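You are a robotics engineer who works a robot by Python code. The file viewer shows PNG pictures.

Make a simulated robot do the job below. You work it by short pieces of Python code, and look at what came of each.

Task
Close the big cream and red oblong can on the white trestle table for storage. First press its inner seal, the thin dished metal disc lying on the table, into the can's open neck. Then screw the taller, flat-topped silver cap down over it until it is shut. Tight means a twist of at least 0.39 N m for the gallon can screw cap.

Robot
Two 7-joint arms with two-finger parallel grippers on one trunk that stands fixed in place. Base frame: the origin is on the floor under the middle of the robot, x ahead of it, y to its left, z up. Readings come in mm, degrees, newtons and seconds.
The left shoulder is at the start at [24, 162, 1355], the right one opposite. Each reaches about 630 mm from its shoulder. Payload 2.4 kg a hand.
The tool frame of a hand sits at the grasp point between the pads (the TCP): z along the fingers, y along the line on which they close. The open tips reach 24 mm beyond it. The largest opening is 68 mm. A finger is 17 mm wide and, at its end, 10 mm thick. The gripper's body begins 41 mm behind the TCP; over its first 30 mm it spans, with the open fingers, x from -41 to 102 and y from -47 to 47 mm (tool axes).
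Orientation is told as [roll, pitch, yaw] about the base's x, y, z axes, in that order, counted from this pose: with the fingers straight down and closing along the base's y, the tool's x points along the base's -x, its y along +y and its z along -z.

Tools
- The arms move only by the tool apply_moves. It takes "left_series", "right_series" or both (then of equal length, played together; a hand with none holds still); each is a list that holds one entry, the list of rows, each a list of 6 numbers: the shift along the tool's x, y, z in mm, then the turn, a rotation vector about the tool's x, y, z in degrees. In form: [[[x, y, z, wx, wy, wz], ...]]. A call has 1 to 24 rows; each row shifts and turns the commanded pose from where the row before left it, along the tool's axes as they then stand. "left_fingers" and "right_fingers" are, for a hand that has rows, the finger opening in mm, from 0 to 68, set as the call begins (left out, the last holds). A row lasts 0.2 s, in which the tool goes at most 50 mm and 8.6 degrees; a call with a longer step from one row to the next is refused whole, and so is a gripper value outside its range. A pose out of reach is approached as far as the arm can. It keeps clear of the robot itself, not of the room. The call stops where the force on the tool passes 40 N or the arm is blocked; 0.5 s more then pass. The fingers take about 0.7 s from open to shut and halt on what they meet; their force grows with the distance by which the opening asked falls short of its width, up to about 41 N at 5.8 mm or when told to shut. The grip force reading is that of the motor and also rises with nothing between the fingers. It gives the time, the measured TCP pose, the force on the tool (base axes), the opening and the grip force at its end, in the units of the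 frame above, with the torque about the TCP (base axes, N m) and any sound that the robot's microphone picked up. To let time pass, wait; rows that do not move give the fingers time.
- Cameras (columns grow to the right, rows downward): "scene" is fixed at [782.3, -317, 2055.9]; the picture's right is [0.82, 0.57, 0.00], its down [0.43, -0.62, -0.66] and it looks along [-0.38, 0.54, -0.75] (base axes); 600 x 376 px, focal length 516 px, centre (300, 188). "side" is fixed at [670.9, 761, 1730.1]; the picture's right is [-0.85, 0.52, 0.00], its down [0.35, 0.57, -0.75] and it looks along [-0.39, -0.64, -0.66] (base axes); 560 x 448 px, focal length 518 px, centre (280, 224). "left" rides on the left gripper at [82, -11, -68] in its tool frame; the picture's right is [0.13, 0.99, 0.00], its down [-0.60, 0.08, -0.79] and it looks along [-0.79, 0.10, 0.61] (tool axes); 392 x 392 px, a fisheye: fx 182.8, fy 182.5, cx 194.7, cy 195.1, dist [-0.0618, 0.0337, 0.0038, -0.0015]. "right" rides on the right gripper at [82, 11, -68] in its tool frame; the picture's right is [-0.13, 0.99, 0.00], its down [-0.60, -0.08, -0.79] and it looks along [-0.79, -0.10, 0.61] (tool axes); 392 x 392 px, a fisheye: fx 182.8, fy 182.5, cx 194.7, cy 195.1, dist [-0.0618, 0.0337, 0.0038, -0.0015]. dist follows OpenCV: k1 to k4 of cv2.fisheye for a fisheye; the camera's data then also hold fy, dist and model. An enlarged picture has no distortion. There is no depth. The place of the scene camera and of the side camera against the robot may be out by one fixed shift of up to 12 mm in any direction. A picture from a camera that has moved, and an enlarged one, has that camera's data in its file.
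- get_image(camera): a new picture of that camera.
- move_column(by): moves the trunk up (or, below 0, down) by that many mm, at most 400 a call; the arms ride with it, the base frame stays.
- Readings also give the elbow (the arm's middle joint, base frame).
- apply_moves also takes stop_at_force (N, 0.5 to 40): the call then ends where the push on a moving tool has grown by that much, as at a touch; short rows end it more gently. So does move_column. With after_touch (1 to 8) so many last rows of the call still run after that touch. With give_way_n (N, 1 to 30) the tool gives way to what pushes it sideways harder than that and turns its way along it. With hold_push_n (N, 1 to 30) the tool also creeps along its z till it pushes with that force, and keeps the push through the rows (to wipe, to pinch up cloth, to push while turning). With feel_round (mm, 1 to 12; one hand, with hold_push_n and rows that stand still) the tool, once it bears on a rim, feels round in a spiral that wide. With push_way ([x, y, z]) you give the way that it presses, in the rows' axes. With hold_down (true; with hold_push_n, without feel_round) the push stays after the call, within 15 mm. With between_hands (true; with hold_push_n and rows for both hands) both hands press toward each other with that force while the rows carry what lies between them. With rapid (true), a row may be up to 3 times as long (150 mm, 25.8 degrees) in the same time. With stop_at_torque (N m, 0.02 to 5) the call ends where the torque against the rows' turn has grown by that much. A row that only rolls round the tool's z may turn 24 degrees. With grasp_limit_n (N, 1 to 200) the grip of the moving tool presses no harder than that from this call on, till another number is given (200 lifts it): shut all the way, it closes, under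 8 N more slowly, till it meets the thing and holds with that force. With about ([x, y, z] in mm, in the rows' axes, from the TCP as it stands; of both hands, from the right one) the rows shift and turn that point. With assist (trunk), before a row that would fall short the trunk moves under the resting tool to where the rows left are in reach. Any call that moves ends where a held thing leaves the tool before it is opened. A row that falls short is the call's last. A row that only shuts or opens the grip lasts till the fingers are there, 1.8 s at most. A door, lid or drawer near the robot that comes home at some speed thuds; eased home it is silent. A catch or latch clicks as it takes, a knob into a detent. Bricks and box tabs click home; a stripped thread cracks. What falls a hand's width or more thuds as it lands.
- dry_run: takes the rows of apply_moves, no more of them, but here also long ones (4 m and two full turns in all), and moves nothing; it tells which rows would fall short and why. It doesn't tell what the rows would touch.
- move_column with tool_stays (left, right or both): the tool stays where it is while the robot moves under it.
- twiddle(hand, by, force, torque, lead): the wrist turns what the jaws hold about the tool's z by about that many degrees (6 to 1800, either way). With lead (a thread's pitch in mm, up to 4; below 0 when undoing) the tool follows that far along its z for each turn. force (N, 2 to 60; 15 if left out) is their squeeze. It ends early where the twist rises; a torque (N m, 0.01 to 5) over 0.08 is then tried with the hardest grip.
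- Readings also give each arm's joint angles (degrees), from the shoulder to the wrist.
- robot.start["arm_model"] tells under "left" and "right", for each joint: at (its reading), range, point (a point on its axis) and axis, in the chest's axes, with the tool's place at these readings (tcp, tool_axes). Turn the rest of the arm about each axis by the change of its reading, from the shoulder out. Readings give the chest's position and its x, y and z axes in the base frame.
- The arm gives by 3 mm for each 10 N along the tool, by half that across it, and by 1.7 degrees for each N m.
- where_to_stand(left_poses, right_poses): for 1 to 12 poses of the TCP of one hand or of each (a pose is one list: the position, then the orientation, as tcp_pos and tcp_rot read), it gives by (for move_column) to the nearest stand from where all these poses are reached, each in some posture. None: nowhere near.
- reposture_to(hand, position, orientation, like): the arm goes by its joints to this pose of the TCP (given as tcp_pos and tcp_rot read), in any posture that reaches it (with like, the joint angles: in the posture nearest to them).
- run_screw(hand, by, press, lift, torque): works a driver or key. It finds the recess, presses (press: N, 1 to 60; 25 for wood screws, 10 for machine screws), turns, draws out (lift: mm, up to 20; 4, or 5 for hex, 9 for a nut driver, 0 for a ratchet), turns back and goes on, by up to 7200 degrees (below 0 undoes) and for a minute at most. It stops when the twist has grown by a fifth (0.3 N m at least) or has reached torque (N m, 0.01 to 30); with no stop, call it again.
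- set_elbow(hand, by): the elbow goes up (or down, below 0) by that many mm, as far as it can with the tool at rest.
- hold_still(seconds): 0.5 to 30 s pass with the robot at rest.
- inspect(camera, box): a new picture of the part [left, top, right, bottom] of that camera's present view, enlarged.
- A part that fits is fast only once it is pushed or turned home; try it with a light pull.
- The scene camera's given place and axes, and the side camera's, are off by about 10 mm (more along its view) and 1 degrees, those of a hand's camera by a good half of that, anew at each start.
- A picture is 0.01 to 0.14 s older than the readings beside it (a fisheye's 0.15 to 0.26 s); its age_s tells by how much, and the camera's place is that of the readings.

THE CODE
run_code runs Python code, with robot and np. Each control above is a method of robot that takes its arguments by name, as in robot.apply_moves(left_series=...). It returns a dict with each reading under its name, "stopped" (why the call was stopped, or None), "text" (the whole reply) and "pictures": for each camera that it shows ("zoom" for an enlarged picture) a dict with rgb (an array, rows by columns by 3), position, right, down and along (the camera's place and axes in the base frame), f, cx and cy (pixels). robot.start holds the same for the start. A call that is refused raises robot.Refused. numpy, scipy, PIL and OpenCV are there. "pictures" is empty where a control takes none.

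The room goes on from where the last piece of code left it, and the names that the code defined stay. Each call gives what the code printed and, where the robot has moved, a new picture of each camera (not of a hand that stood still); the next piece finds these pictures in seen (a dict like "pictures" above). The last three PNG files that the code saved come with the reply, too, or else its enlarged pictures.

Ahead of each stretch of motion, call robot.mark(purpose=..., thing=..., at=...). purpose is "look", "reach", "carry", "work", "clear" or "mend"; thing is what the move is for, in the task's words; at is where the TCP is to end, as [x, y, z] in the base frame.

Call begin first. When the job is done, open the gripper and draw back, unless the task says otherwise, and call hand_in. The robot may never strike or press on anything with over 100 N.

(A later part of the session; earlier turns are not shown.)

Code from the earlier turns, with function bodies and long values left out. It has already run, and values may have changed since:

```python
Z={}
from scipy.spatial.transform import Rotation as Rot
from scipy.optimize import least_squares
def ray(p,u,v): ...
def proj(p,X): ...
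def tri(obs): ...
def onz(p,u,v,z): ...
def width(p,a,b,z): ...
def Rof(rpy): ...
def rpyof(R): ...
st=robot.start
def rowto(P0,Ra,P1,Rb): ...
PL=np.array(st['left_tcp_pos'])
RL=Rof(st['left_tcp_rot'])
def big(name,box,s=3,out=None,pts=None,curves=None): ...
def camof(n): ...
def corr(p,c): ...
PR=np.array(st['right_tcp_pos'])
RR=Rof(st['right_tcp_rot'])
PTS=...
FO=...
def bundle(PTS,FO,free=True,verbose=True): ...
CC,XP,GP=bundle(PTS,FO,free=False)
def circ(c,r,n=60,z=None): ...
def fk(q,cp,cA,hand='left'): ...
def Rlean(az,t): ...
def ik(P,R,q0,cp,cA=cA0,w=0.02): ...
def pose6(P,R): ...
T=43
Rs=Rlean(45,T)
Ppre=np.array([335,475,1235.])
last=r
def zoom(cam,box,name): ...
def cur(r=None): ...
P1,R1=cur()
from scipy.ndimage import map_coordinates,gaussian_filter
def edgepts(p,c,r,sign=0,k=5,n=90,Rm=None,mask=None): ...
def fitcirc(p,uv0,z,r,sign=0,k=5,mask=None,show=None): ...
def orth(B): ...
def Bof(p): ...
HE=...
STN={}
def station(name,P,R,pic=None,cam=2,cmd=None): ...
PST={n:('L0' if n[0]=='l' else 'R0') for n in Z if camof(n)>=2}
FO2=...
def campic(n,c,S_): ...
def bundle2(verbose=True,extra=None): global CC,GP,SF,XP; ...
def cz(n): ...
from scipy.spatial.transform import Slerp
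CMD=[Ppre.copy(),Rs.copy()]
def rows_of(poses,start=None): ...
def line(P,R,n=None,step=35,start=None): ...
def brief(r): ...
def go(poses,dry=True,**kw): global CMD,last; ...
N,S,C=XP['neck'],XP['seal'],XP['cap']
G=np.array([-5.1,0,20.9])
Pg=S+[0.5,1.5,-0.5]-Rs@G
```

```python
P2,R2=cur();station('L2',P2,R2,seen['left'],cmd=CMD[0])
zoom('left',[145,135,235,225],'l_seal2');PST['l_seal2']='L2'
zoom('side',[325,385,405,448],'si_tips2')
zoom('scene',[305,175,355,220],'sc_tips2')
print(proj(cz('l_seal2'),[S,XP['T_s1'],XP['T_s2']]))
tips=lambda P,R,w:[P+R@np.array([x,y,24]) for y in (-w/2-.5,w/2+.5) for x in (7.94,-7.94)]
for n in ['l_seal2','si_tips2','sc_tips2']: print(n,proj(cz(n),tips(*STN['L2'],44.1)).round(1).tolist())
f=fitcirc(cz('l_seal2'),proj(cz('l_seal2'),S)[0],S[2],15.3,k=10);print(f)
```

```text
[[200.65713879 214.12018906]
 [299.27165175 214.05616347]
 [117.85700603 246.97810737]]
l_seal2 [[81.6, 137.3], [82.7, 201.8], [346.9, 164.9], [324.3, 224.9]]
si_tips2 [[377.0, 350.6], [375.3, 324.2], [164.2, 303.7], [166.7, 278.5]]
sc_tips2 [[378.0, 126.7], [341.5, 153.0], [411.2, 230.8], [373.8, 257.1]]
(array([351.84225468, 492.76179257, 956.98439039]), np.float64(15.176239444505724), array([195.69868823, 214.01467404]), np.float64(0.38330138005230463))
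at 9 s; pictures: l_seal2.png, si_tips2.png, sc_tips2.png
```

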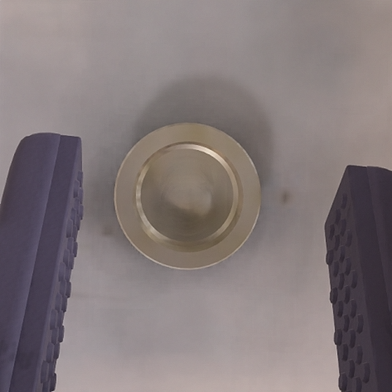

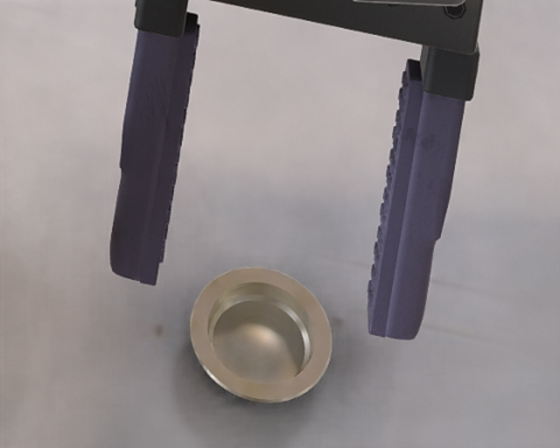

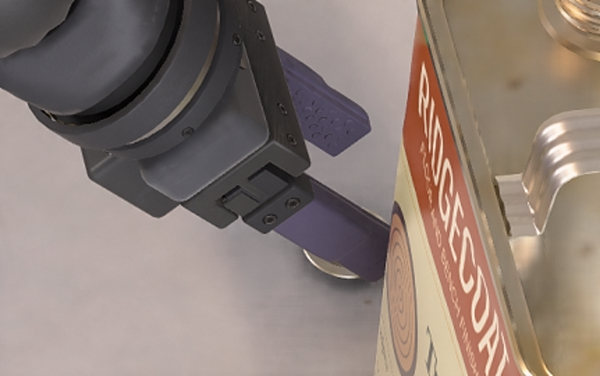

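```python
f=fitcirc(cz('l_seal2'),(188,196),S[2],15.3,k=5,show='f1');print(f)
PTS['seal'].append(('l_seal2',*f[2]));PTS['T_s1'].append(('l_seal2',286,196));PTS['T_s2'].append(('l_seal2',106,230))
FO2+=[('l_seal2','L2',1,-22.05,0,80.5,137),('l_seal2','L2',1,22.05,0,347.5,165),('l_seal2','L2',-1,22.05,0,325,224),
('si_tips2','L2',1,-22.05,0,370.5,335),('si_tips2','L2',1,22.05,0,156,286),
('sc_tips2','L2',1,-22.05,0,371,130),('sc_tips2','L2',-1,-22.05,0,334,157)]
import inspect as _i
SSIG=np.array([2.5,2.5,2.5,.4,.4,.4])
def bundle2(verbose=True):
    global CC,XP,GP,SF
    names=list(PTS);sn=list(STN);n0=29+6*len(sn)
    x0=np.concatenate([CC.ravel(),GP,np.zeros(6*len(sn))]+[XP[n] if n in XP else tri([(cz(p),u,v) for p,u,v in PTS[n]])[0] for n in names])
    def unpack(x):
        d=x[29:n0].reshape(-1,6)
        return {s:(STN[s][0]+d[i,:3],Rot.from_rotvec(np.radians(d[i,3:])).as_matrix()@STN[s][1]) for i,s in enumerate(sn)},d
    def res(x,show=False):
        c=x[:24].reshape(4,6);zt,zb,hw,dy,tz=x[24:29];X=x[n0:].reshape(-1,3);r=[]
        S_,d=unpack(x);cache={}
        def cp(n):
            if n not in cache: cache[n]=campic(n,c,S_)
            return cache[n]
        for n,Xi in zip(names,X):
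            for p,u,v in PTS[n]:
                e=proj(cp(p),Xi)[0]-[u,v];sg=np.hypot(.6,Z[p]['f']*0.00015);r+=list(e/sg)
                if show and np.abs(e/sg).max()>2: print(n,p,e.round(1))
            if n.startswith('T_'): r.append((Xi[2]-tz)/0.2)
        for p,s,sx,y,tag,u,v in FO2:
            P,R=S_[s]
            e=proj(cp(p),P+R@np.array([sx*hw,y+np.sign(y)*dy,zb if tag else zt]))[0]-[u,v];r+=list(e/1.3)
            if show and np.abs(e).max()>2.5: print('finger',p,sx,y,tag,e.round(1))
        for i in range(4):
            s=1 if i<2 else .6
            r+=list(c[i,:3]/(12*s))+list(c[i,3:]/(1*s))
        r+=[(zt-24)/.05,(hw-8.5)/.5,dy/.5]+list((d/SSIG).ravel())
        return np.array(r)
    s=least_squares(res,x0,loss='soft_l1',f_scale=2,max_nfev=20);x=s.x
    CC,XP,GP=x[:24].reshape(4,6),dict(zip(names,x[n0:].reshape(-1,3))),x[24:29];SF,d=unpack(x)
    if verbose:
        res(x,True);print('cost',s.cost,len(s.fun)-len(x));print(CC.round(2),GP.round(2));print(sn);print(d.round(2))
        for i,n in enumerate(names):
            if n in('neck','seal','cap'): print(n,XP[n].round(1))
bundle2()
N,S,C=XP['neck'],XP['seal'],XP['cap'];TZ=GP[4]
P,R=SF['L2'];print('seal - G',S-(P+R@G),'tips above table',[round(t[2]-TZ,1) for t in tips(P,R,44)])
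for n,uv in [('sc_neck',(168,300)),('si_seal',(301,302)),('l_seal',(180,215)),('l_seal1',(197.5,215.5)),('l_seal2',(188,196))]:
    print(n,*[np.round(x,2) for x in fitcirc(cz(n),uv,S[2],15.2,sign=0,k=4)])
```

```text
(array([352.90622899, 496.62000599, 956.98439039]), np.float64(15.146635558036351), array([188.01320585, 196.45926751]), np.float64(0.10114005114462099))
cap si_cap [2.9 0.5]
cost 36.55211759131335 121
[[ -3.29  -5.55   1.51  -0.13   0.55  -0.3 ]
 [  4.67   3.23   5.27   0.45  -0.09  -0.13]
 [  2.15  -8.18 -10.61   0.03  -0.23  -0.66]
 [ -3.9    3.88   2.45   0.15  -0.57  -0.16]] [ 24.   -30.52   7.99   0.82 950.56]
['L0', 'R0', 'L1', 'L2']
[[ 0.01  1.15 -0.32 -0.14  0.27 -0.09]
 [ 0.71 -0.15  0.37  0.13 -0.15  0.03]
 [-0.41  0.02 -0.36  0.17 -0.31 -0.  ]
 [ 0.15 -1.16  0.45 -1.19 -0.29 -0.02]]
neck [ 458.3  431.8 1208.5]
seal [353.2 494.2 955.8]
cap [558.4 218.7 963.6]
seal - G [ -0.68572      2.13844562 -23.38007556] tips above table [np.float64(34.6), np.float64(24.0), np.float64(35.5), np.float64(24.9)]
sc_neck [353.58 493.76 955.8 ] 15.58 [168.95 300.31] 0.1
si_seal [353.15 494.16 955.8 ] 15.21 [300.77 300.29] 0.01
l_seal [353.41 494.35 955.8 ] 15.54 [180.22 215.43] 0.0
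l_seal1 [353.12 494.27 955.8 ] 15.63 [198.25 216.18] 0.06
l_seal2 [353.15 494.26 955.8 ] 15.4 [188.13 196.61] 0.1
at 9 s; pictures: f1.png
```

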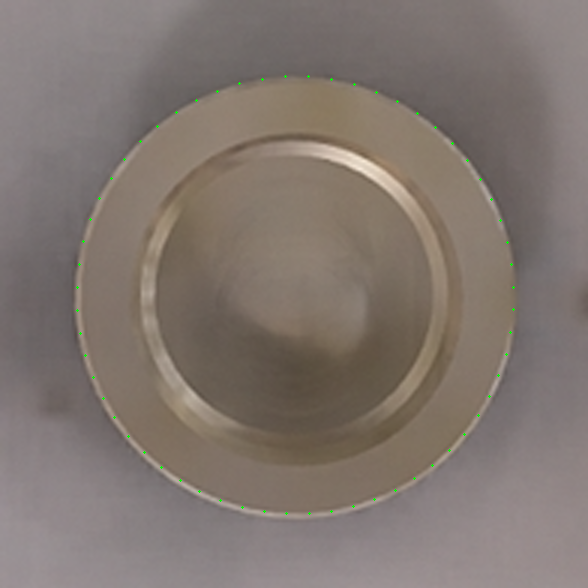

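```python
P,R=SF['L2']
dR=Rs@R.T;print(np.degrees(Rot.from_matrix(dR).as_rotvec()))
delta=S+[0,0,-.4]-(P+R@G)
Rn=dR@CMD[1];Pn=CMD[0]+CMD[1]@G+delta-Rn@G
robot.mark(purpose='reach',thing='inner seal',at=[float(x) for x in Pn])
r=go(line(Pn,Rn,n=6),stop_at_force=4)
station('L3',*cur(),r['pictures'].get('left'),cmd=CMD[0])
zoom('left',[140,125,245,230],'l_seal3');PST['l_seal3']='L3'
zoom('side',[325,385,405,448],'si_tips3')
zoom('scene',[305,175,355,220],'sc_tips3')
```

```text
[ 1.38626271  0.27096942 -0.32703832]
{'stopped': None, 'time': 10.6, 'left_tcp_pos': [345.5, 487.7, 973.6], 'left_tcp_rot': [-1.5, 43.8, -136.2], 'left_wrist_force': [1.8, 0.4, 1.1], 'left_wrist_torque': [-0.03, -0.1, 0.01], 'left_gripper_width': 44.0, 'left_finger_force': 0.6, 'left_joint angles': [57.8, 82.4, -90.0, 87.4, -150.8, 40.7, 90.9], 'left_elbow': [76.0, 395.0, 1219.6], "left joints allow a turn about the tool's z of": [270.0, -80.0], 'chest position': [16.1, 3.0, 1254.0]}
cmd [345.1 487.9 973.3] [  -1.6   43.8 -136.4]
at 11 s; pictures: scene, left, side, l_seal3.png, si_tips3.png, sc_tips3.png
```

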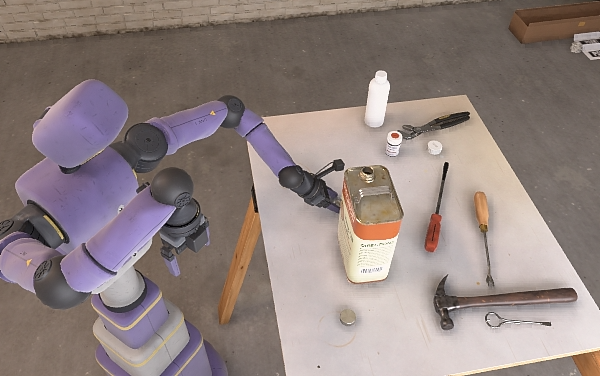

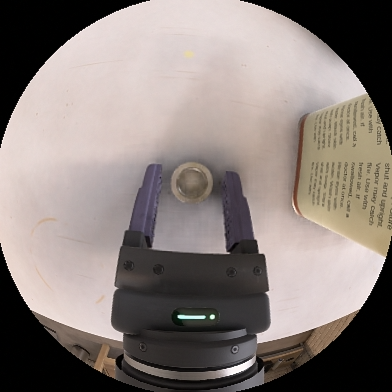

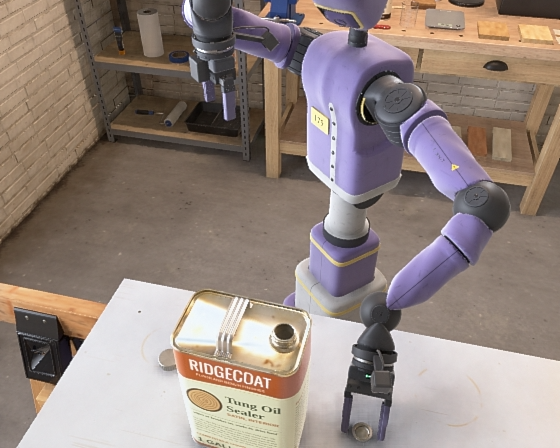

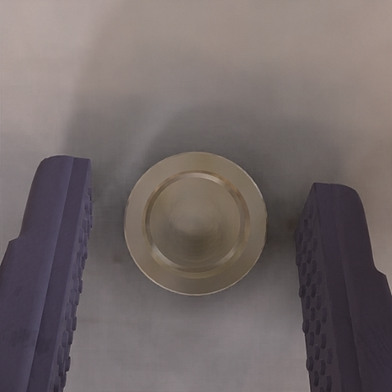

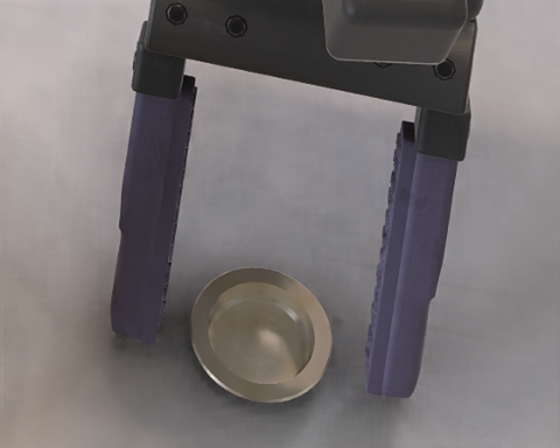

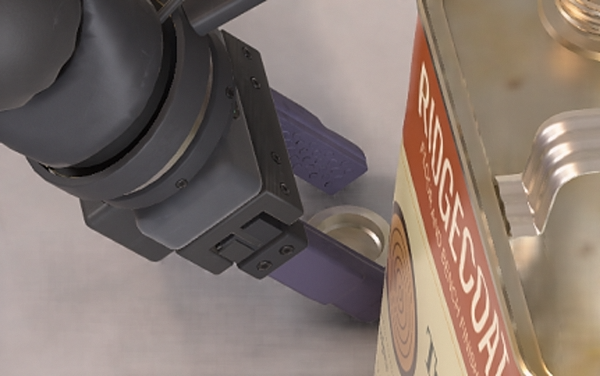

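```python
f=fitcirc(cz('l_seal3'),(196,223),S[2],15.3,k=4);print(f)
PTS['seal'].append(('l_seal3',*f[2]))
FO2+=[('l_seal3','L3',1,-22.0,0,90.5,158.5),('l_seal3','L3',1,22.0,0,314,182.5),
('si_tips3','L3',1,-22.0,0,367,392),('si_tips3','L3',1,22.0,0,154.5,344),
('sc_tips3','L3',1,-22.0,0,368,168),('sc_tips3','L3',-1,-22.0,0,331,195)]
d=Rot.from_matrix(SF['L2'][1]@STN['L2'][1].T).as_matrix()
STN['L3']=(STN['L3'][0],d@STN['L3'][1])
bundle2()
N,S,C=XP['neck'],XP['seal'],XP['cap'];TZ=GP[4]
P,R=SF['L3'];print('seal - G',S-(P+R@G),'tips above table',[round(t[2]-TZ,1) for t in tips(P,R,44)], 'seal in tool',R.T@(S-P))
print(fitcirc(cz('l_seal3'),(196,223),S[2],15.3,k=4))
```

```text
(array([352.74240349, 495.56892079, 955.80418191]), np.float64(15.519156894533017), array([196.17641284, 224.96697861]), np.float64(0.05413745500053224))
cap si_cap [2.7 0.5]
cost 39.05858145217772 135
[[ -4.    -5.23   0.08  -0.13   0.58  -0.28]
 [  4.34   3.69   4.23   0.47  -0.07  -0.11]
 [  2.13  -8.2  -10.95   0.    -0.22  -0.67]
 [ -3.89   3.9    2.12   0.13  -0.58  -0.15]] [ 24.   -30.65   8.03   0.91 949.94]
['L0', 'R0', 'L1', 'L2', 'L3']
[[-0.19  1.33 -0.33 -0.14  0.27 -0.14]
 [ 0.42 -0.6   0.33  0.13 -0.14  0.01]
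 [-0.39  0.39 -0.72  0.19 -0.31 -0.05]
 [ 0.21 -0.82 -0.17 -1.16 -0.27 -0.07]
 [ 0.35 -0.39  1.   -0.05 -0.04  0.29]]
neck [ 458.5  432.  1208.2]
seal [353.2 494.6 955.2]
cap [558.6 218.4 963. ]
seal - G [ 0.03796425 -0.25728406 -0.60637716] tips above table [np.float64(12.5), np.float64(1.6), np.float64(12.5), np.float64(1.6)] seal in tool [-5.62828602  0.20814448 21.2360348 ]
(array([353.15581072, 494.56976011, 955.17154287]), np.float64(15.761545373058068), array([196.39004913, 225.15229841]), np.float64(0.04531569012691694))
at 11 s; pictures: none, as the robot has not moved
```

```python
r=go([(CMD[0],CMD[1])],left_fingers=0,grasp_limit_n=18)
zoom('left',[140,125,245,230],'l_seal4');PST['l_seal4']='L3'
zoom('side',[325,385,405,448],'si_tips4')
zoom('scene',[305,175,355,220],'sc_tips4')
```

```text
{'stopped': None, 'time': 11.8, 'left_tcp_pos': [345.0, 488.0, 973.5], 'left_tcp_rot': [-1.7, 43.7, -136.2], 'left_wrist_force': [-0.1, -0.3, 0.7], 'left_mean force': [0.29, 0.11, 1.01], 'left_wrist_torque': [-0.01, -0.02, 0.01], 'left_gripper_width': 30.6, 'left_finger_force': 15.8, 'left_joint angles': [57.9, 82.3, -89.9, 87.3, -150.3, 40.8, 90.4], 'left_elbow': [79.6, 396.2, 1222.6], "left joints allow a turn about the tool's z of": [270.0, -80.0], 'chest position': [15.6, 3.1, 1254.0]}
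cmd [345.1 487.9 973.3] [  -1.6   43.8 -136.4]
at 12 s; pictures: scene, left, side, l_seal4.png, si_tips4.png, sc_tips4.png
```

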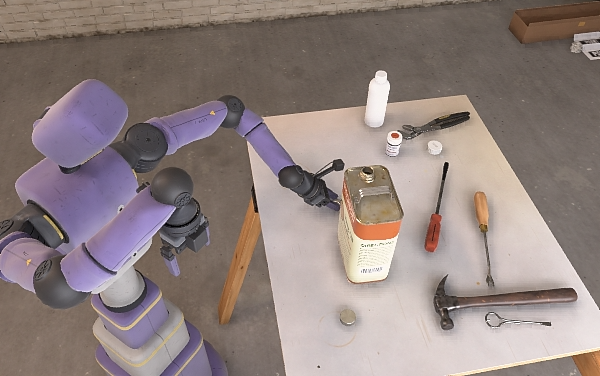

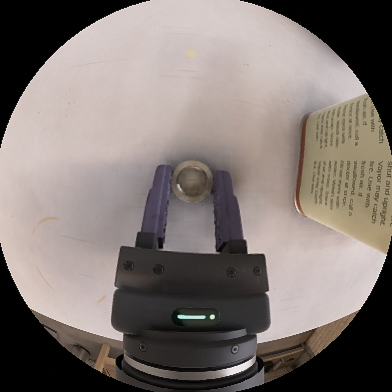

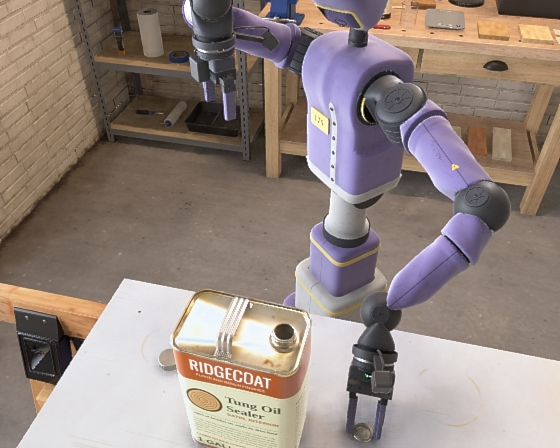

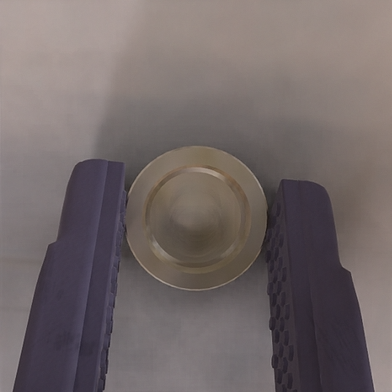

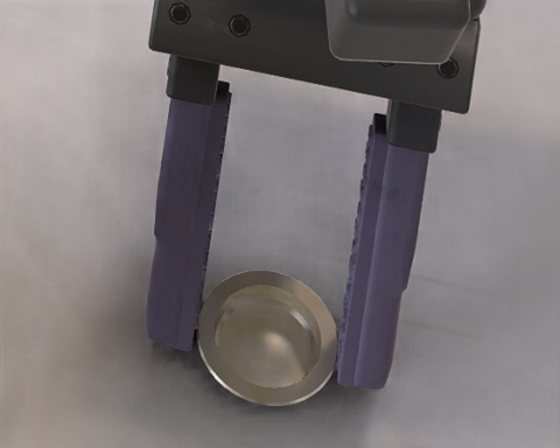

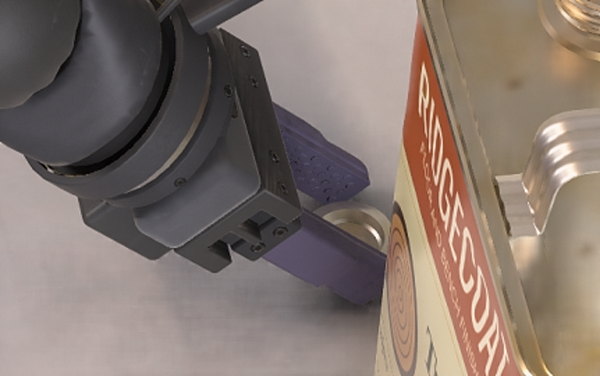

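```python
from scipy.interpolate import CubicSpline
def curve(ctrl,R1_,n,Gt,rot=(0,1)):
    # Bezier path of the grip point Gt; ctrl = control points after the present one
    P0,Ra=CMD;pts=np.array([P0+Ra@Gt]+[np.array(c,float) for c in ctrl])
    from math import comb
    m=len(pts)-1;u=np.linspace(0,1,400)
    B=sum(comb(m,i)*(u**i*(1-u)**(m-i))[:,None]*pts[i] for i in range(m+1))
    L=np.concatenate([[0],np.cumsum(np.linalg.norm(np.diff(B,axis=0),axis=1))])
    v=np.minimum(1,np.minimum(np.arange(1,n+1)/3.5,np.arange(n,0,-1)/3.5));s=np.cumsum(v)/v.sum()
    sl=Slerp([0,1],Rot.from_matrix([Ra,R1_]));out=[]
    for t in s:
        g=np.array([np.interp(t*L[-1],L,B[:,k]) for k in range(3)])
        R=sl(float(np.clip((t-rot[0])/(rot[1]-rot[0]),0,1))).as_matrix();out.append((g-R@Gt,R))
    return out
Rn=Rlean(35,T)
poses=curve([S+[0,0,200],S+[-5,0,300],[380,465,1262],N+[-30,8,22]],Rn,12,G,rot=(.3,1))
print(np.array([p+R@G for p,R in poses]).round())
robot.mark(purpose='carry',thing='inner seal',at=[float(x) for x in N+[0,0,3]-Rn@G])
r=go(poses)
station('L5',*cur(),r['pictures'].get('left'),cmd=CMD[0])
zoom('left',[150,100,280,230],'l_seal5');PST['l_seal5']='L5'
zoom('side',[255,280,345,360],'si_tips5')
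zoom('scene',[330,140,390,195],'sc_tips5')
```

```text
[[ 352.  496.  966.]
 [ 353.  496.  987.]
 [ 353.  495. 1020.]
 [ 353.  495. 1057.]
 [ 353.  494. 1095.]
 [ 354.  493. 1133.]
 [ 356.  490. 1171.]
 [ 362.  485. 1208.]
 [ 377.  472. 1239.]
 [ 403.  455. 1243.]
 [ 420.  444. 1235.]
 [ 429.  440. 1230.]]
{'stopped': None, 'time': 14.7, 'left_tcp_pos': [419.1, 431.5, 1249.2], 'left_tcp_rot': [0.2, 42.8, -144.6], 'left_wrist_force': [0.8, 0.6, 0.4], 'left_wrist_torque': [-0.04, -0.01, -0.02], 'left_gripper_width': 30.5, 'left_finger_force': 16.4, 'left_joint angles': [94.5, 72.0, -63.6, 85.6, -122.4, 87.1, 41.5], 'left_elbow': [125.9, 382.4, 1271.9], "left joints allow a turn about the tool's z of": [210.0, -130.0], 'chest position': [15.2, 3.0, 1253.7]}
cmd [ 419.9  433.9 1248.9] [   0.   43. -145.]
at 15 s; pictures: scene, left, side, l_seal5.png, si_tips5.png, sc_tips5.png
```

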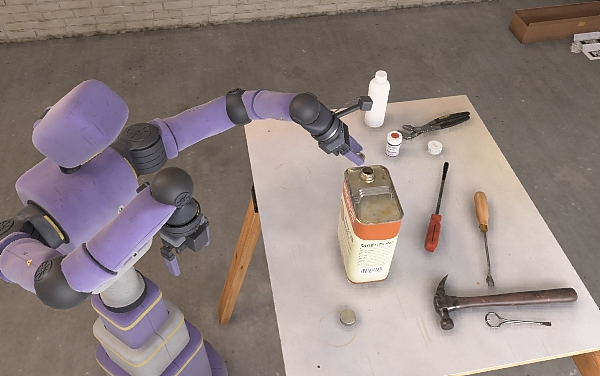

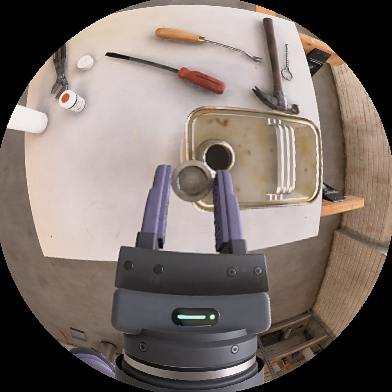

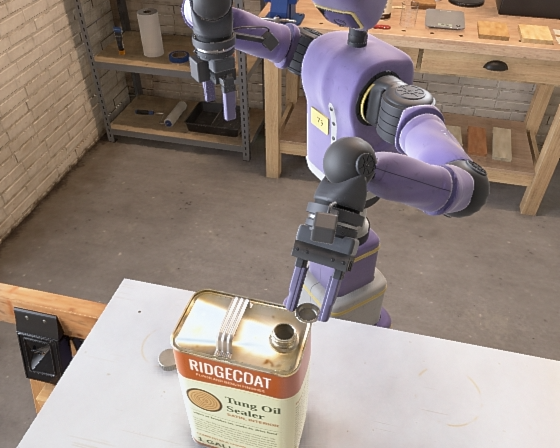

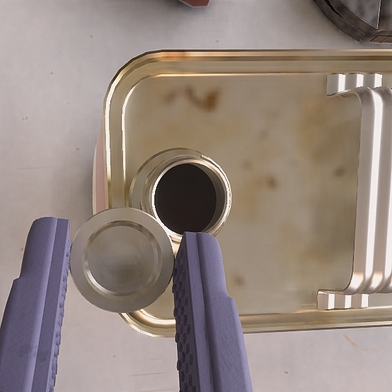

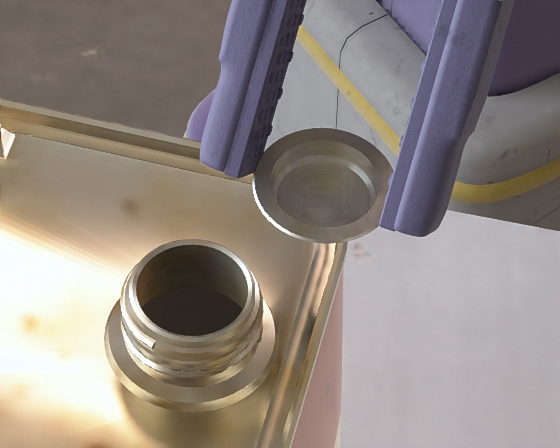

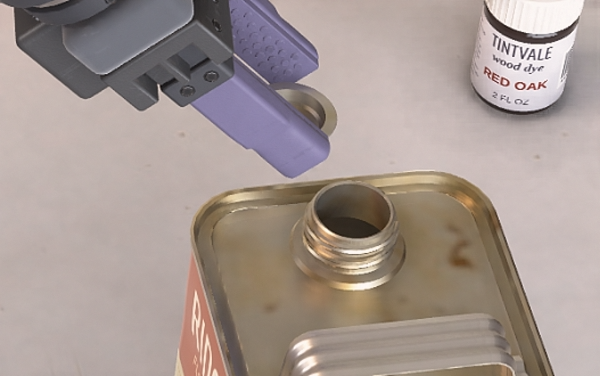

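```python
f=fitcirc(cz('l_seal5'),(188,199),N[2],12.1,sign=1,k=4,mask=lambda u,v:v<215,show='f1');print(f)
PTS['neck'].append(('l_seal5',*f[2]))
zoom('left',[50,80,90,120],'l_dye5');PST['l_dye5']='L5'
zoom('left',[280,205,335,260],'l_cor5');PST['l_cor5']='L5'
print(proj(cz('l_dye5'),XP['dye']),proj(cz('l_cor5'),[XP['T_corner'],XP['T_screw']]))
for n in ['l_seal5','si_tips5','sc_tips5']: print(n,proj(cz(n),tips(*STN['L5'],31.3)).round(1).tolist())
```

```text
(array([ 459.13516587,  432.03046057, 1208.15274135]), np.float64(12.680512957894617), array([190.79565062, 200.86645478]), np.float64(0.10432990752175542))
[[184.04838552 200.80510305]] [[226.52998954 193.26887738]
 [141.00368288 101.25217444]]
l_seal5 [[69.1, 219.7], [67.4, 258.3], [184.4, 231.8], [172.6, 268.4]]
si_tips5 [[380.8, 230.4], [396.9, 222.2], [238.8, 182.3], [258.0, 175.4]]
sc_tips5 [[321.8, 65.9], [283.6, 89.0], [331.0, 135.6], [292.1, 158.7]]
at 15 s; pictures: f1.png, l_dye5.png, l_cor5.png
```

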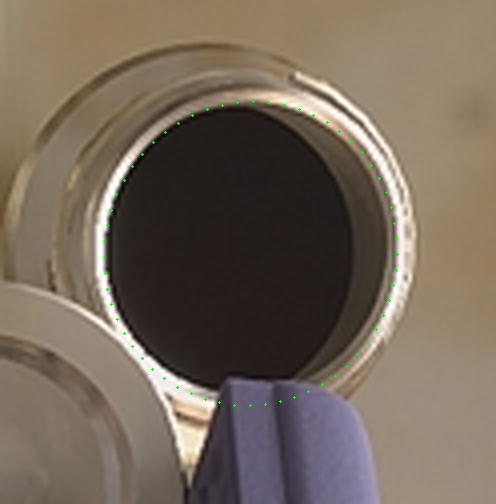

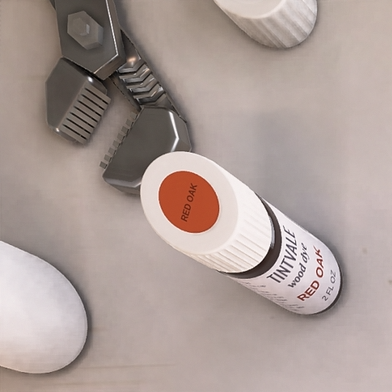

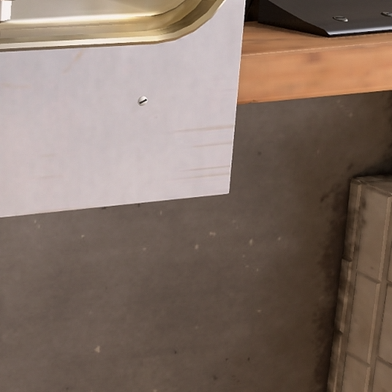

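```python
PTS['neck'].pop()
f=fitcirc(cz('l_seal5'),(190.5,198.5),N[2],12.1,sign=1,k=3,mask=lambda u,v:v<222 or u<183);print(f)
PTS['neck'].append(('l_seal5',*f[2]))
PTS['dye'].append(('l_dye5',188.5,202));PTS['T_corner'].append(('l_cor5',229,193));PTS['T_screw'].append(('l_cor5',143,101))
FO2+=[('si_tips5','L5',1,-15.65,0,379,228),('si_tips5','L5',1,15.65,0,239,178),('sc_tips5','L5',1,-15.65,0,319,67)]
bundle2();N,S,C=XP['neck'],XP['seal'],XP['cap'];TZ=GP[4]
def fit3d(views,c0,radii,show=True,k=5,prior=None):
    # views: (name, radius index, mask); radii: list of (r, dz)
    x=np.concatenate([c0,[0,0],[r for r,_ in radii]])
    RM=lambda x:Rot.from_rotvec(np.radians([x[3],x[4],0])).as_matrix()
    for kk in (k,k*.7,3,2.5):
        E=[edgepts(cz(n),x[:3]+RM(x)[:,2]*radii[i][1],x[5+i],0,kk,Rm=RM(x),mask=m) for n,i,m in views]
        RY=[np.array([ray(cz(n),u,v)[1] for u,v in e]) for (n,i,m),e in zip(views,E)]
        O=[cz(n)['position'] for n,i,m in views]
        def res(x):
            nn=RM(x)[:,2];r=[]
            for (n,i,m),d,o in zip(views,RY,O):
                if len(d)==0: continue
                c=x[:3]+nn*radii[i][1];W=o+d*(((c-o)@nn)/(d@nn))[:,None];r+=list(np.linalg.norm(W-c,axis=1)-x[5+i])
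            return np.array(r)
        s=least_squares(res,x,loss='cauchy',f_scale=.15);x=s.x
    if show:
        for n in dict.fromkeys(v[0] for v in views):
            a=np.linspace(0,2*np.pi,70);D=np.stack([np.cos(a),np.sin(a),0*a],1)@RM(x).T
            cu=[proj(cz(n),x[:3]+RM(x)[:,2]*radii[i][1]+x[5+i]*D) for i in range(len(radii))]
            al=np.concatenate(cu);lo=np.maximum(al.min(0)-30,0).astype(int);hi=(al.max(0)+30).astype(int)
            big(n,[*lo,*hi],max(1,int(640/(hi-lo).max())),out='g_'+n,curves=cu)
    print('fit',x.round(2),np.median(np.abs(s.fun)).round(3));return x
c0=tri([(cz('si_tips5'),324,183),(cz('l_seal5'),122.5,259.5),(cz('sc_tips5'),297,115)]);print(c0)
x5=fit3d([('si_tips5',0,lambda u,v:v<185 and 268<u<385),('si_tips5',1,None),('l_seal5',0,lambda u,v:abs(v-257)>15),('sc_tips5',0,lambda u,v:v<125 and u>285 and v<u-190),('sc_tips5',1,lambda u,v:v<122 and u>290 and v<u-195)],c0[0],[(15.5,0),(11.8,0)],k=4)
P,R=SF['L5'];print('in tool',R.T@(x5[:3]-P),'neck-seal',N-x5[:3],rpyof(R))
```

```text
(array([ 459.56284807,  432.2064018 , 1208.15274135]), np.float64(12.582719918622406), array([191.25939419, 199.55784906]), np.float64(0.09642746031729921))
cap si_cap [2.7 0.5]
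finger si_tips5 1 -15.65 0 [ 4.4 -0.4]
cost 47.11398482361301 149
[[ -3.25  -6.24   1.1   -0.17   0.56  -0.27]
 [  4.97   3.88   5.37   0.47  -0.11  -0.1 ]
 [  2.16  -8.13 -10.74   0.04  -0.24  -0.68]
 [ -3.87   3.9    2.35   0.15  -0.59  -0.16]] [ 24.   -30.58   8.01   0.84 950.07]
['L0', 'R0', 'L1', 'L2', 'L3', 'L5']
[[ 0.13  1.59 -0.67 -0.15  0.26 -0.12]
 [ 0.49  0.11  0.31  0.1  -0.16  0.  ]
 [-0.24  0.38 -0.7   0.1  -0.3  -0.06]
 [ 0.33 -1.02  0.03 -1.26 -0.27 -0.06]
 [ 0.47 -0.64  1.19 -0.06 -0.04  0.29]
 [-0.72 -0.54  0.    0.12 -0.01 -0.03]]
neck [ 458.6  432.  1208.2]
seal [353.3 494.3 955.3]
cap [558.6 218.6 963.2]
(array([ 429.4,  438.7, 1231.7]), [0.7, 0.8, 1.3])
fit [ 428.43  437.94 1231.1    -1.35   -0.29   15.33   11.77] 0.107
in tool [-3.79497177  0.58708164 21.04374009] neck-seal [ 30.14196121  -5.95250281 -22.95107735] [   0.07375216   42.87869121 -144.71657027]
at 15 s; pictures: g_si_tips5.png, g_l_seal5.png, g_sc_tips5.png
```

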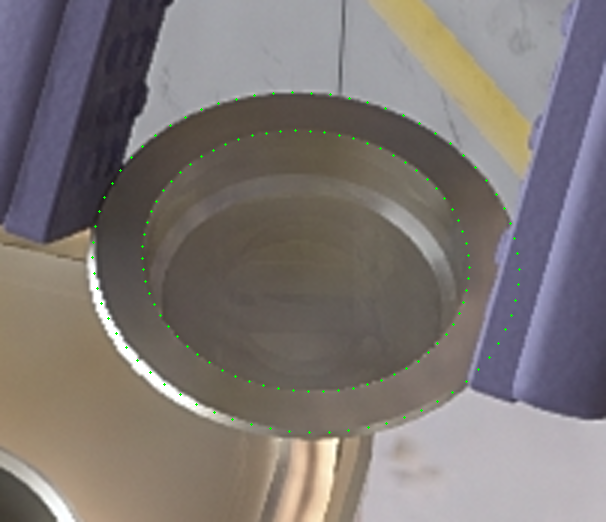

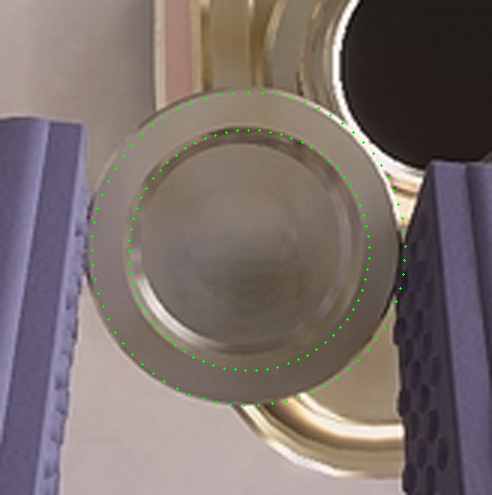

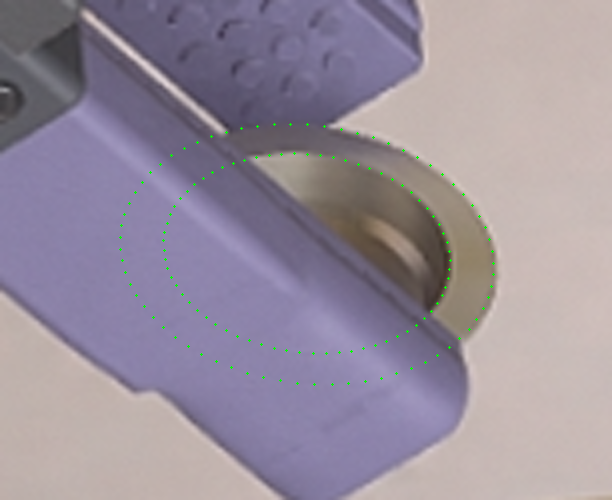

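```python
GS=np.array([-3.8,0.3,21.0])
d=N-x5[:3]+[0,-.3,8.5]
Rn=Rot.from_rotvec(np.radians([1.0,.2,0])).as_matrix()@CMD[1]
g=CMD[0]+CMD[1]@GS+d+[-.4,-1.2,0]
r=go(curve([g+[-5,1,12],g],Rn,5,GS))
zoom('left',[140,125,245,230],'l_seal6')
zoom('side',[245,290,325,365],'si_tips6')
zoom('scene',[340,145,395,195],'sc_tips6')
```

```text
{'stopped': None, 'time': 16.0, 'left_tcp_pos': [448.8, 423.6, 1234.3], 'left_tcp_rot': [-1.2, 43.6, -146.1], 'left_wrist_force': [-0.7, -0.2, 0.2], 'left_wrist_torque': [0.04, -0.03, -0.01], 'left_gripper_width': 30.5, 'left_finger_force': 16.0, 'left_joint angles': [92.8, 66.1, -65.0, 79.3, -126.0, 83.4, 41.4], 'left_elbow': [148.8, 370.4, 1266.2], "left joints allow a turn about the tool's z of": [210.0, -150.0], 'chest position': [15.5, 2.9, 1253.7]}
cmd [ 449.7  426.2 1234.4] [  -1.3   43.4 -145.9]
at 16 s; pictures: scene, left, side, l_seal6.png, si_tips6.png, sc_tips6.png
```

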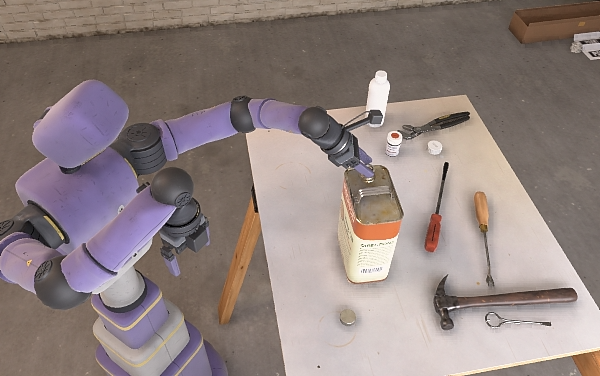

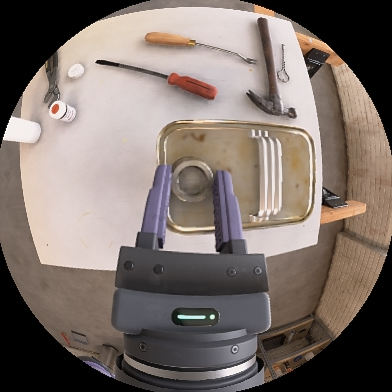

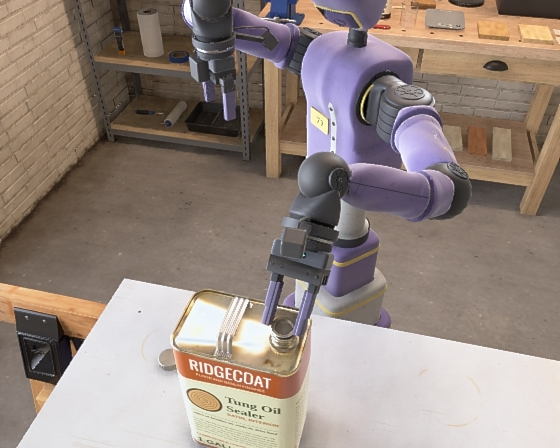

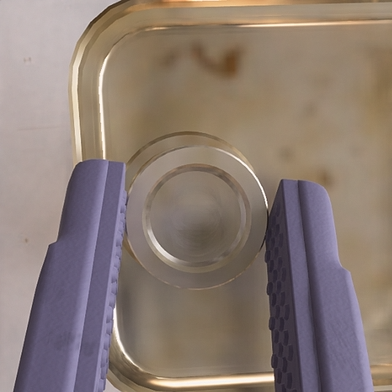

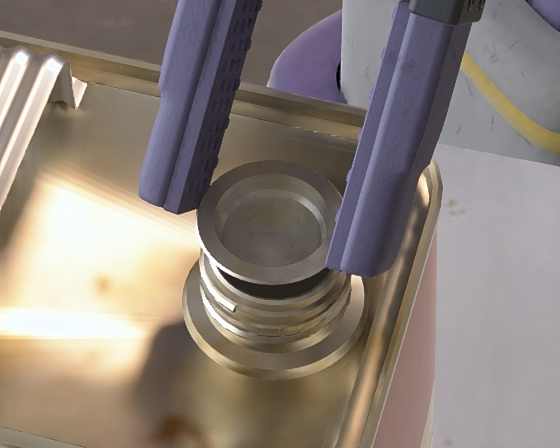

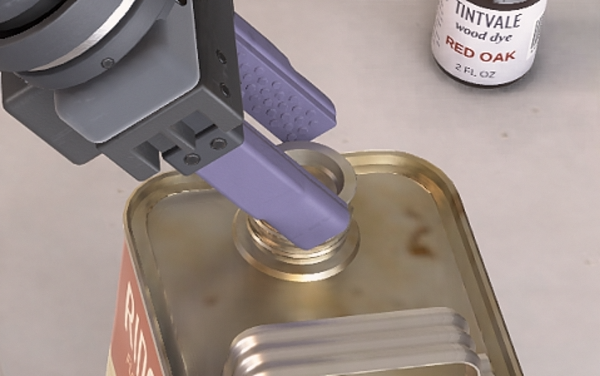

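```python
xn=fit3d([('si_neck',0,None),('sc_neck',0,None),('si_tips5',0,None),('sc_tips5',0,None)],N,[(12.15,0)],show=False,k=2.5)
print(tri([(cz(n),u,v) for n,u,v in PTS['neck'][:2]]))
c0=tri([(cz('si_tips6'),272,220),(cz('sc_tips6'),305,183)]);print(c0)
x6=fit3d([('si_tips6',0,lambda u,v:v<220 and 208<u<335),('si_tips6',1,lambda u,v:u<325),('sc_tips6',0,lambda u,v:v<195 and u>285 and v<.75*u-65),('sc_tips6',1,lambda u,v:v<190 and u>290 and v<.75*u-65)],c0[0],[(15.33,0),(11.77,0)],k=4)
print('neck-seal',xn[:3]-x6[:3])
```

```text
fit [ 458.47  432.21 1208.01    0.33    0.09   12.26] 0.065
(array([ 458.5,  432.2, 1208. ]), [0.0, 0.0])
(array([ 459. ,  430.5, 1215.5]), [0.7, 0.7])
fit [ 458.76  431.14 1216.82   -0.53   -0.32   15.2    11.74] 0.086
neck-seal [-0.29863732  1.06899299 -8.81071231]
at 16 s; pictures: g_si_tips6.png, g_sc_tips6.png
```

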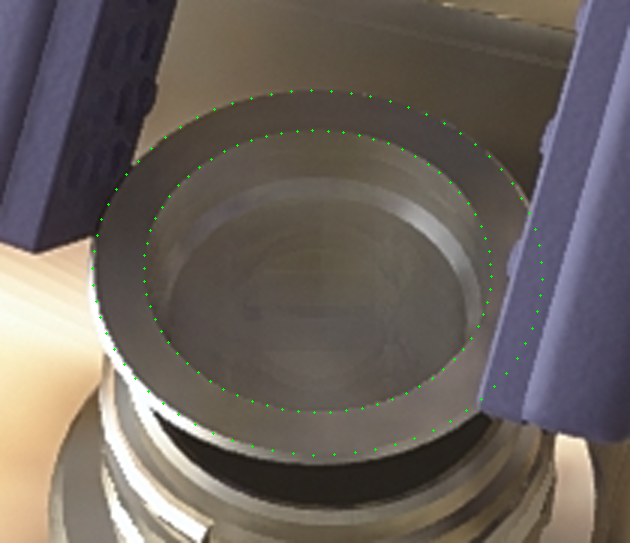

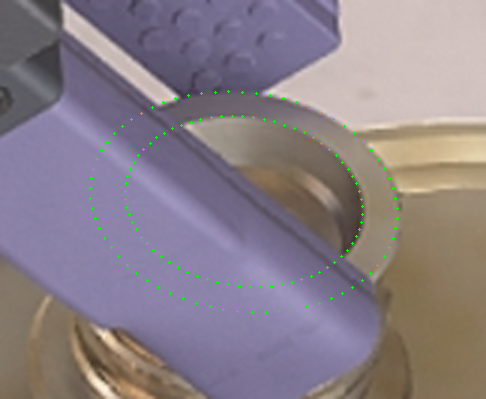

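```python
P0=CMD[0].copy();R=CMD[1]
poses=[(P0+[-.2,.7,-.8],R),(P0+[-.3,1.05,-1.8],R)]+[(P0+[-.3,1.05,-z],R) for z in np.arange(2.6,8.3,.6)]
r=go(poses,stop_at_force=3.5)
zoom('left',[140,125,245,230],'l_seal7')
zoom('side',[245,290,325,365],'si_tips7')
zoom('scene',[340,145,395,195],'sc_tips7')
```

```text
{'stopped': "stopped in row 6 (left hand): the force on the tool changed by as much as was asked; the commanded pose now lies on the row's line, as far along as the tool got", 'time': 17.7, 'left_tcp_pos': [449.3, 427.9, 1232.2], 'left_tcp_rot': [-1.1, 43.6, -146.1], 'left_wrist_force': [-0.9, -0.3, 0.0], 'left_wrist_torque': [0.01, 0.01, 0.04], 'left_gripper_width': 30.5, 'left_finger_force': 16.1, 'left_joint angles': [92.4, 66.3, -65.0, 78.7, -125.8, 82.7, 40.9], 'left_elbow': [147.5, 369.5, 1264.9], "left joints allow a turn about the tool's z of": [210.0, -150.0], 'chest position': [15.3, 2.7, 1253.7], 'stopped in row 6 (left hand)': "the force on the tool changed by as much as was asked; the commanded pose now lies on the row's line, as far along as the tool got"}
cmd [ 449.3  427.9 1232.2] [  -1.1   43.6 -146.1]
at 18 s; pictures: scene, left, side, l_seal7.png, si_tips7.png, sc_tips7.png
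```

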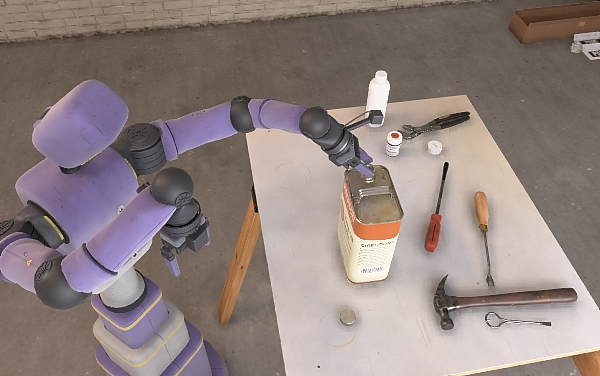

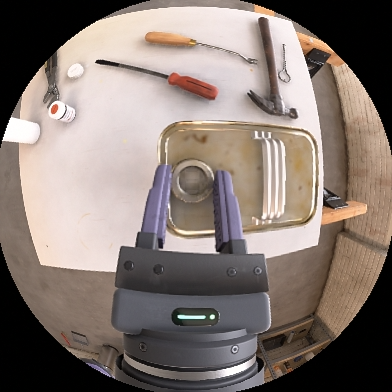

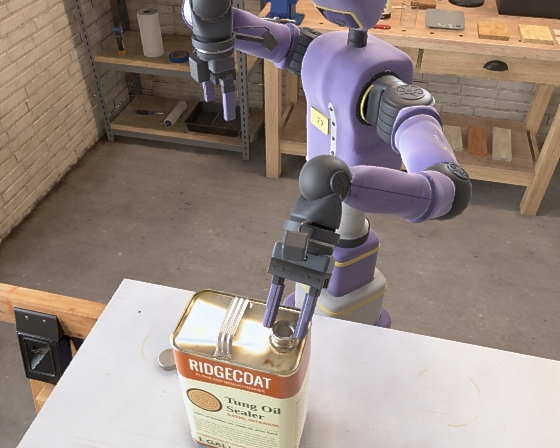

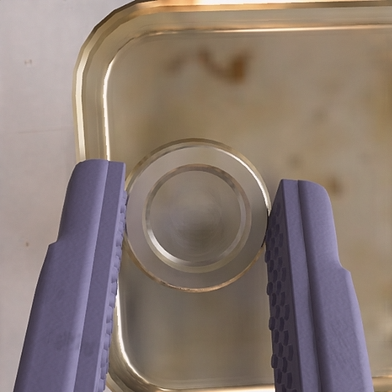

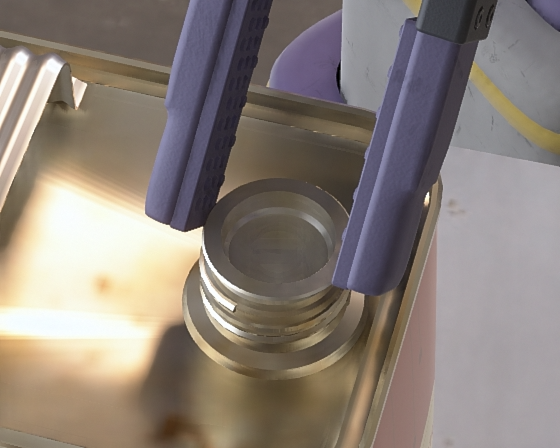

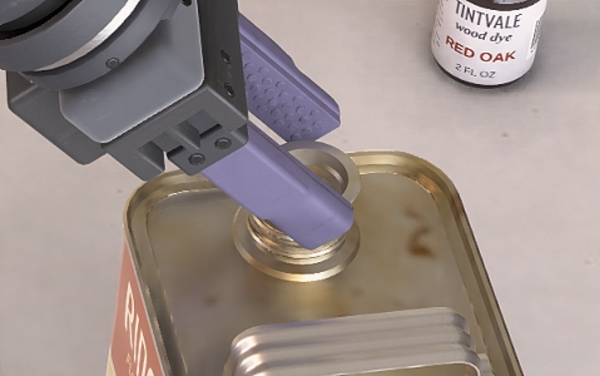

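```python
def sealfit(si,sc,c0,show=True):
    a=proj(cz(si),c0)[0];b=proj(cz(sc),c0)[0]
    return fit3d([(si,0,lambda u,v:v<a[1] and -62<u-a[0]<60),(si,1,lambda u,v:u-a[0]<50),(sc,0,lambda u,v:v<b[1]+12 and u>b[0]-18 and v-b[1]<.75*(u-b[0])-20),(sc,1,lambda u,v:v<b[1]+7 and u>b[0]-14 and v-b[1]<.75*(u-b[0])-20)],c0,[(15.25,0),(11.75,0)],k=4,show=show)
c0=tri([(cz('si_tips7'),278,239),(cz('sc_tips7'),310,183)]);print(c0)
x7=sealfit('si_tips7','sc_tips7',c0[0])
print('neck-seal',xn[:3]-x7[:3])
```

```text
(array([ 459.3,  433.6, 1213. ]), [0.6, 0.6])
fit [ 458.98  434.01 1214.62    0.45   -0.76   15.1    11.68] 0.069
neck-seal [-0.51463856 -1.80838473 -6.61066395]
at 18 s; pictures: g_si_tips7.png, g_sc_tips7.png
```

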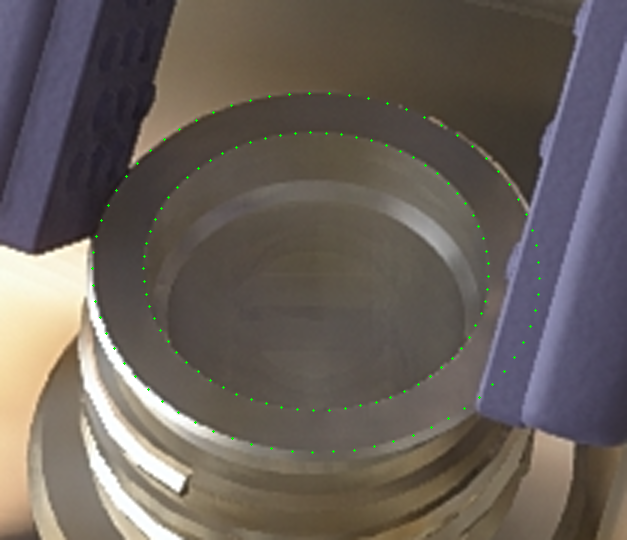

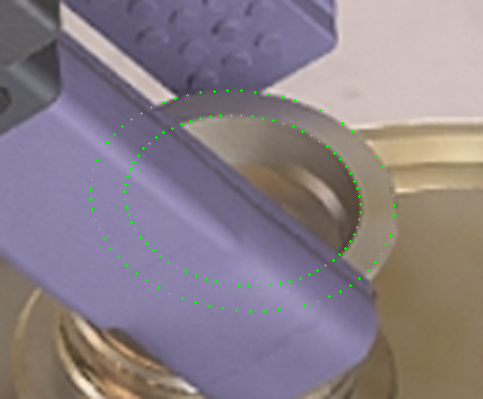

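```python
CMD=[np.array([449.4,427.25,1232.2]),Rn]
P0=CMD[0].copy();R=CMD[1]
r=go([(P0+[-.25,-.8,.2],R),(P0+[-.5,-1.6,.1],R),(P0+[-.5,-1.6,0],R)])
def shots(i):
    zoom('left',[140,125,245,230],f'l_seal{i}');zoom('side',[245,290,325,365],f'si_tips{i}');zoom('scene',[340,145,395,195],f'sc_tips{i}')
shots(8)
x8=sealfit('si_tips8','sc_tips8',x7[:3]+[-.4,-1.3,0])
print('neck-seal',xn[:3]-x8[:3])
```

```text
{'stopped': None, 'time': 18.3, 'left_tcp_pos': [450.2, 425.6, 1231.7], 'left_tcp_rot': [-1.2, 43.6, -146.1], 'left_wrist_force': [-0.1, -0.1, 0.4], 'left_wrist_torque': [0.01, 0.0, -0.02], 'left_gripper_width': 30.5, 'left_finger_force': 15.7, 'left_joint angles': [92.4, 66.3, -65.0, 79.2, -125.9, 82.9, 41.3], 'left_elbow': [147.5, 369.5, 1264.9], "left joints allow a turn about the tool's z of": [210.0, -150.0], 'chest position': [15.5, 2.9, 1253.7]}
cmd [ 448.9  425.6 1232.2] [  -1.3   43.4 -145.9]
fit [ 458.93  432.78 1214.6     0.43   -0.81   15.1    11.7 ] 0.06
neck-seal [-0.4680545  -0.57479432 -6.59513832]
at 18 s; pictures: scene, side, sc_tips8.png, g_si_tips8.png, g_sc_tips8.png
```

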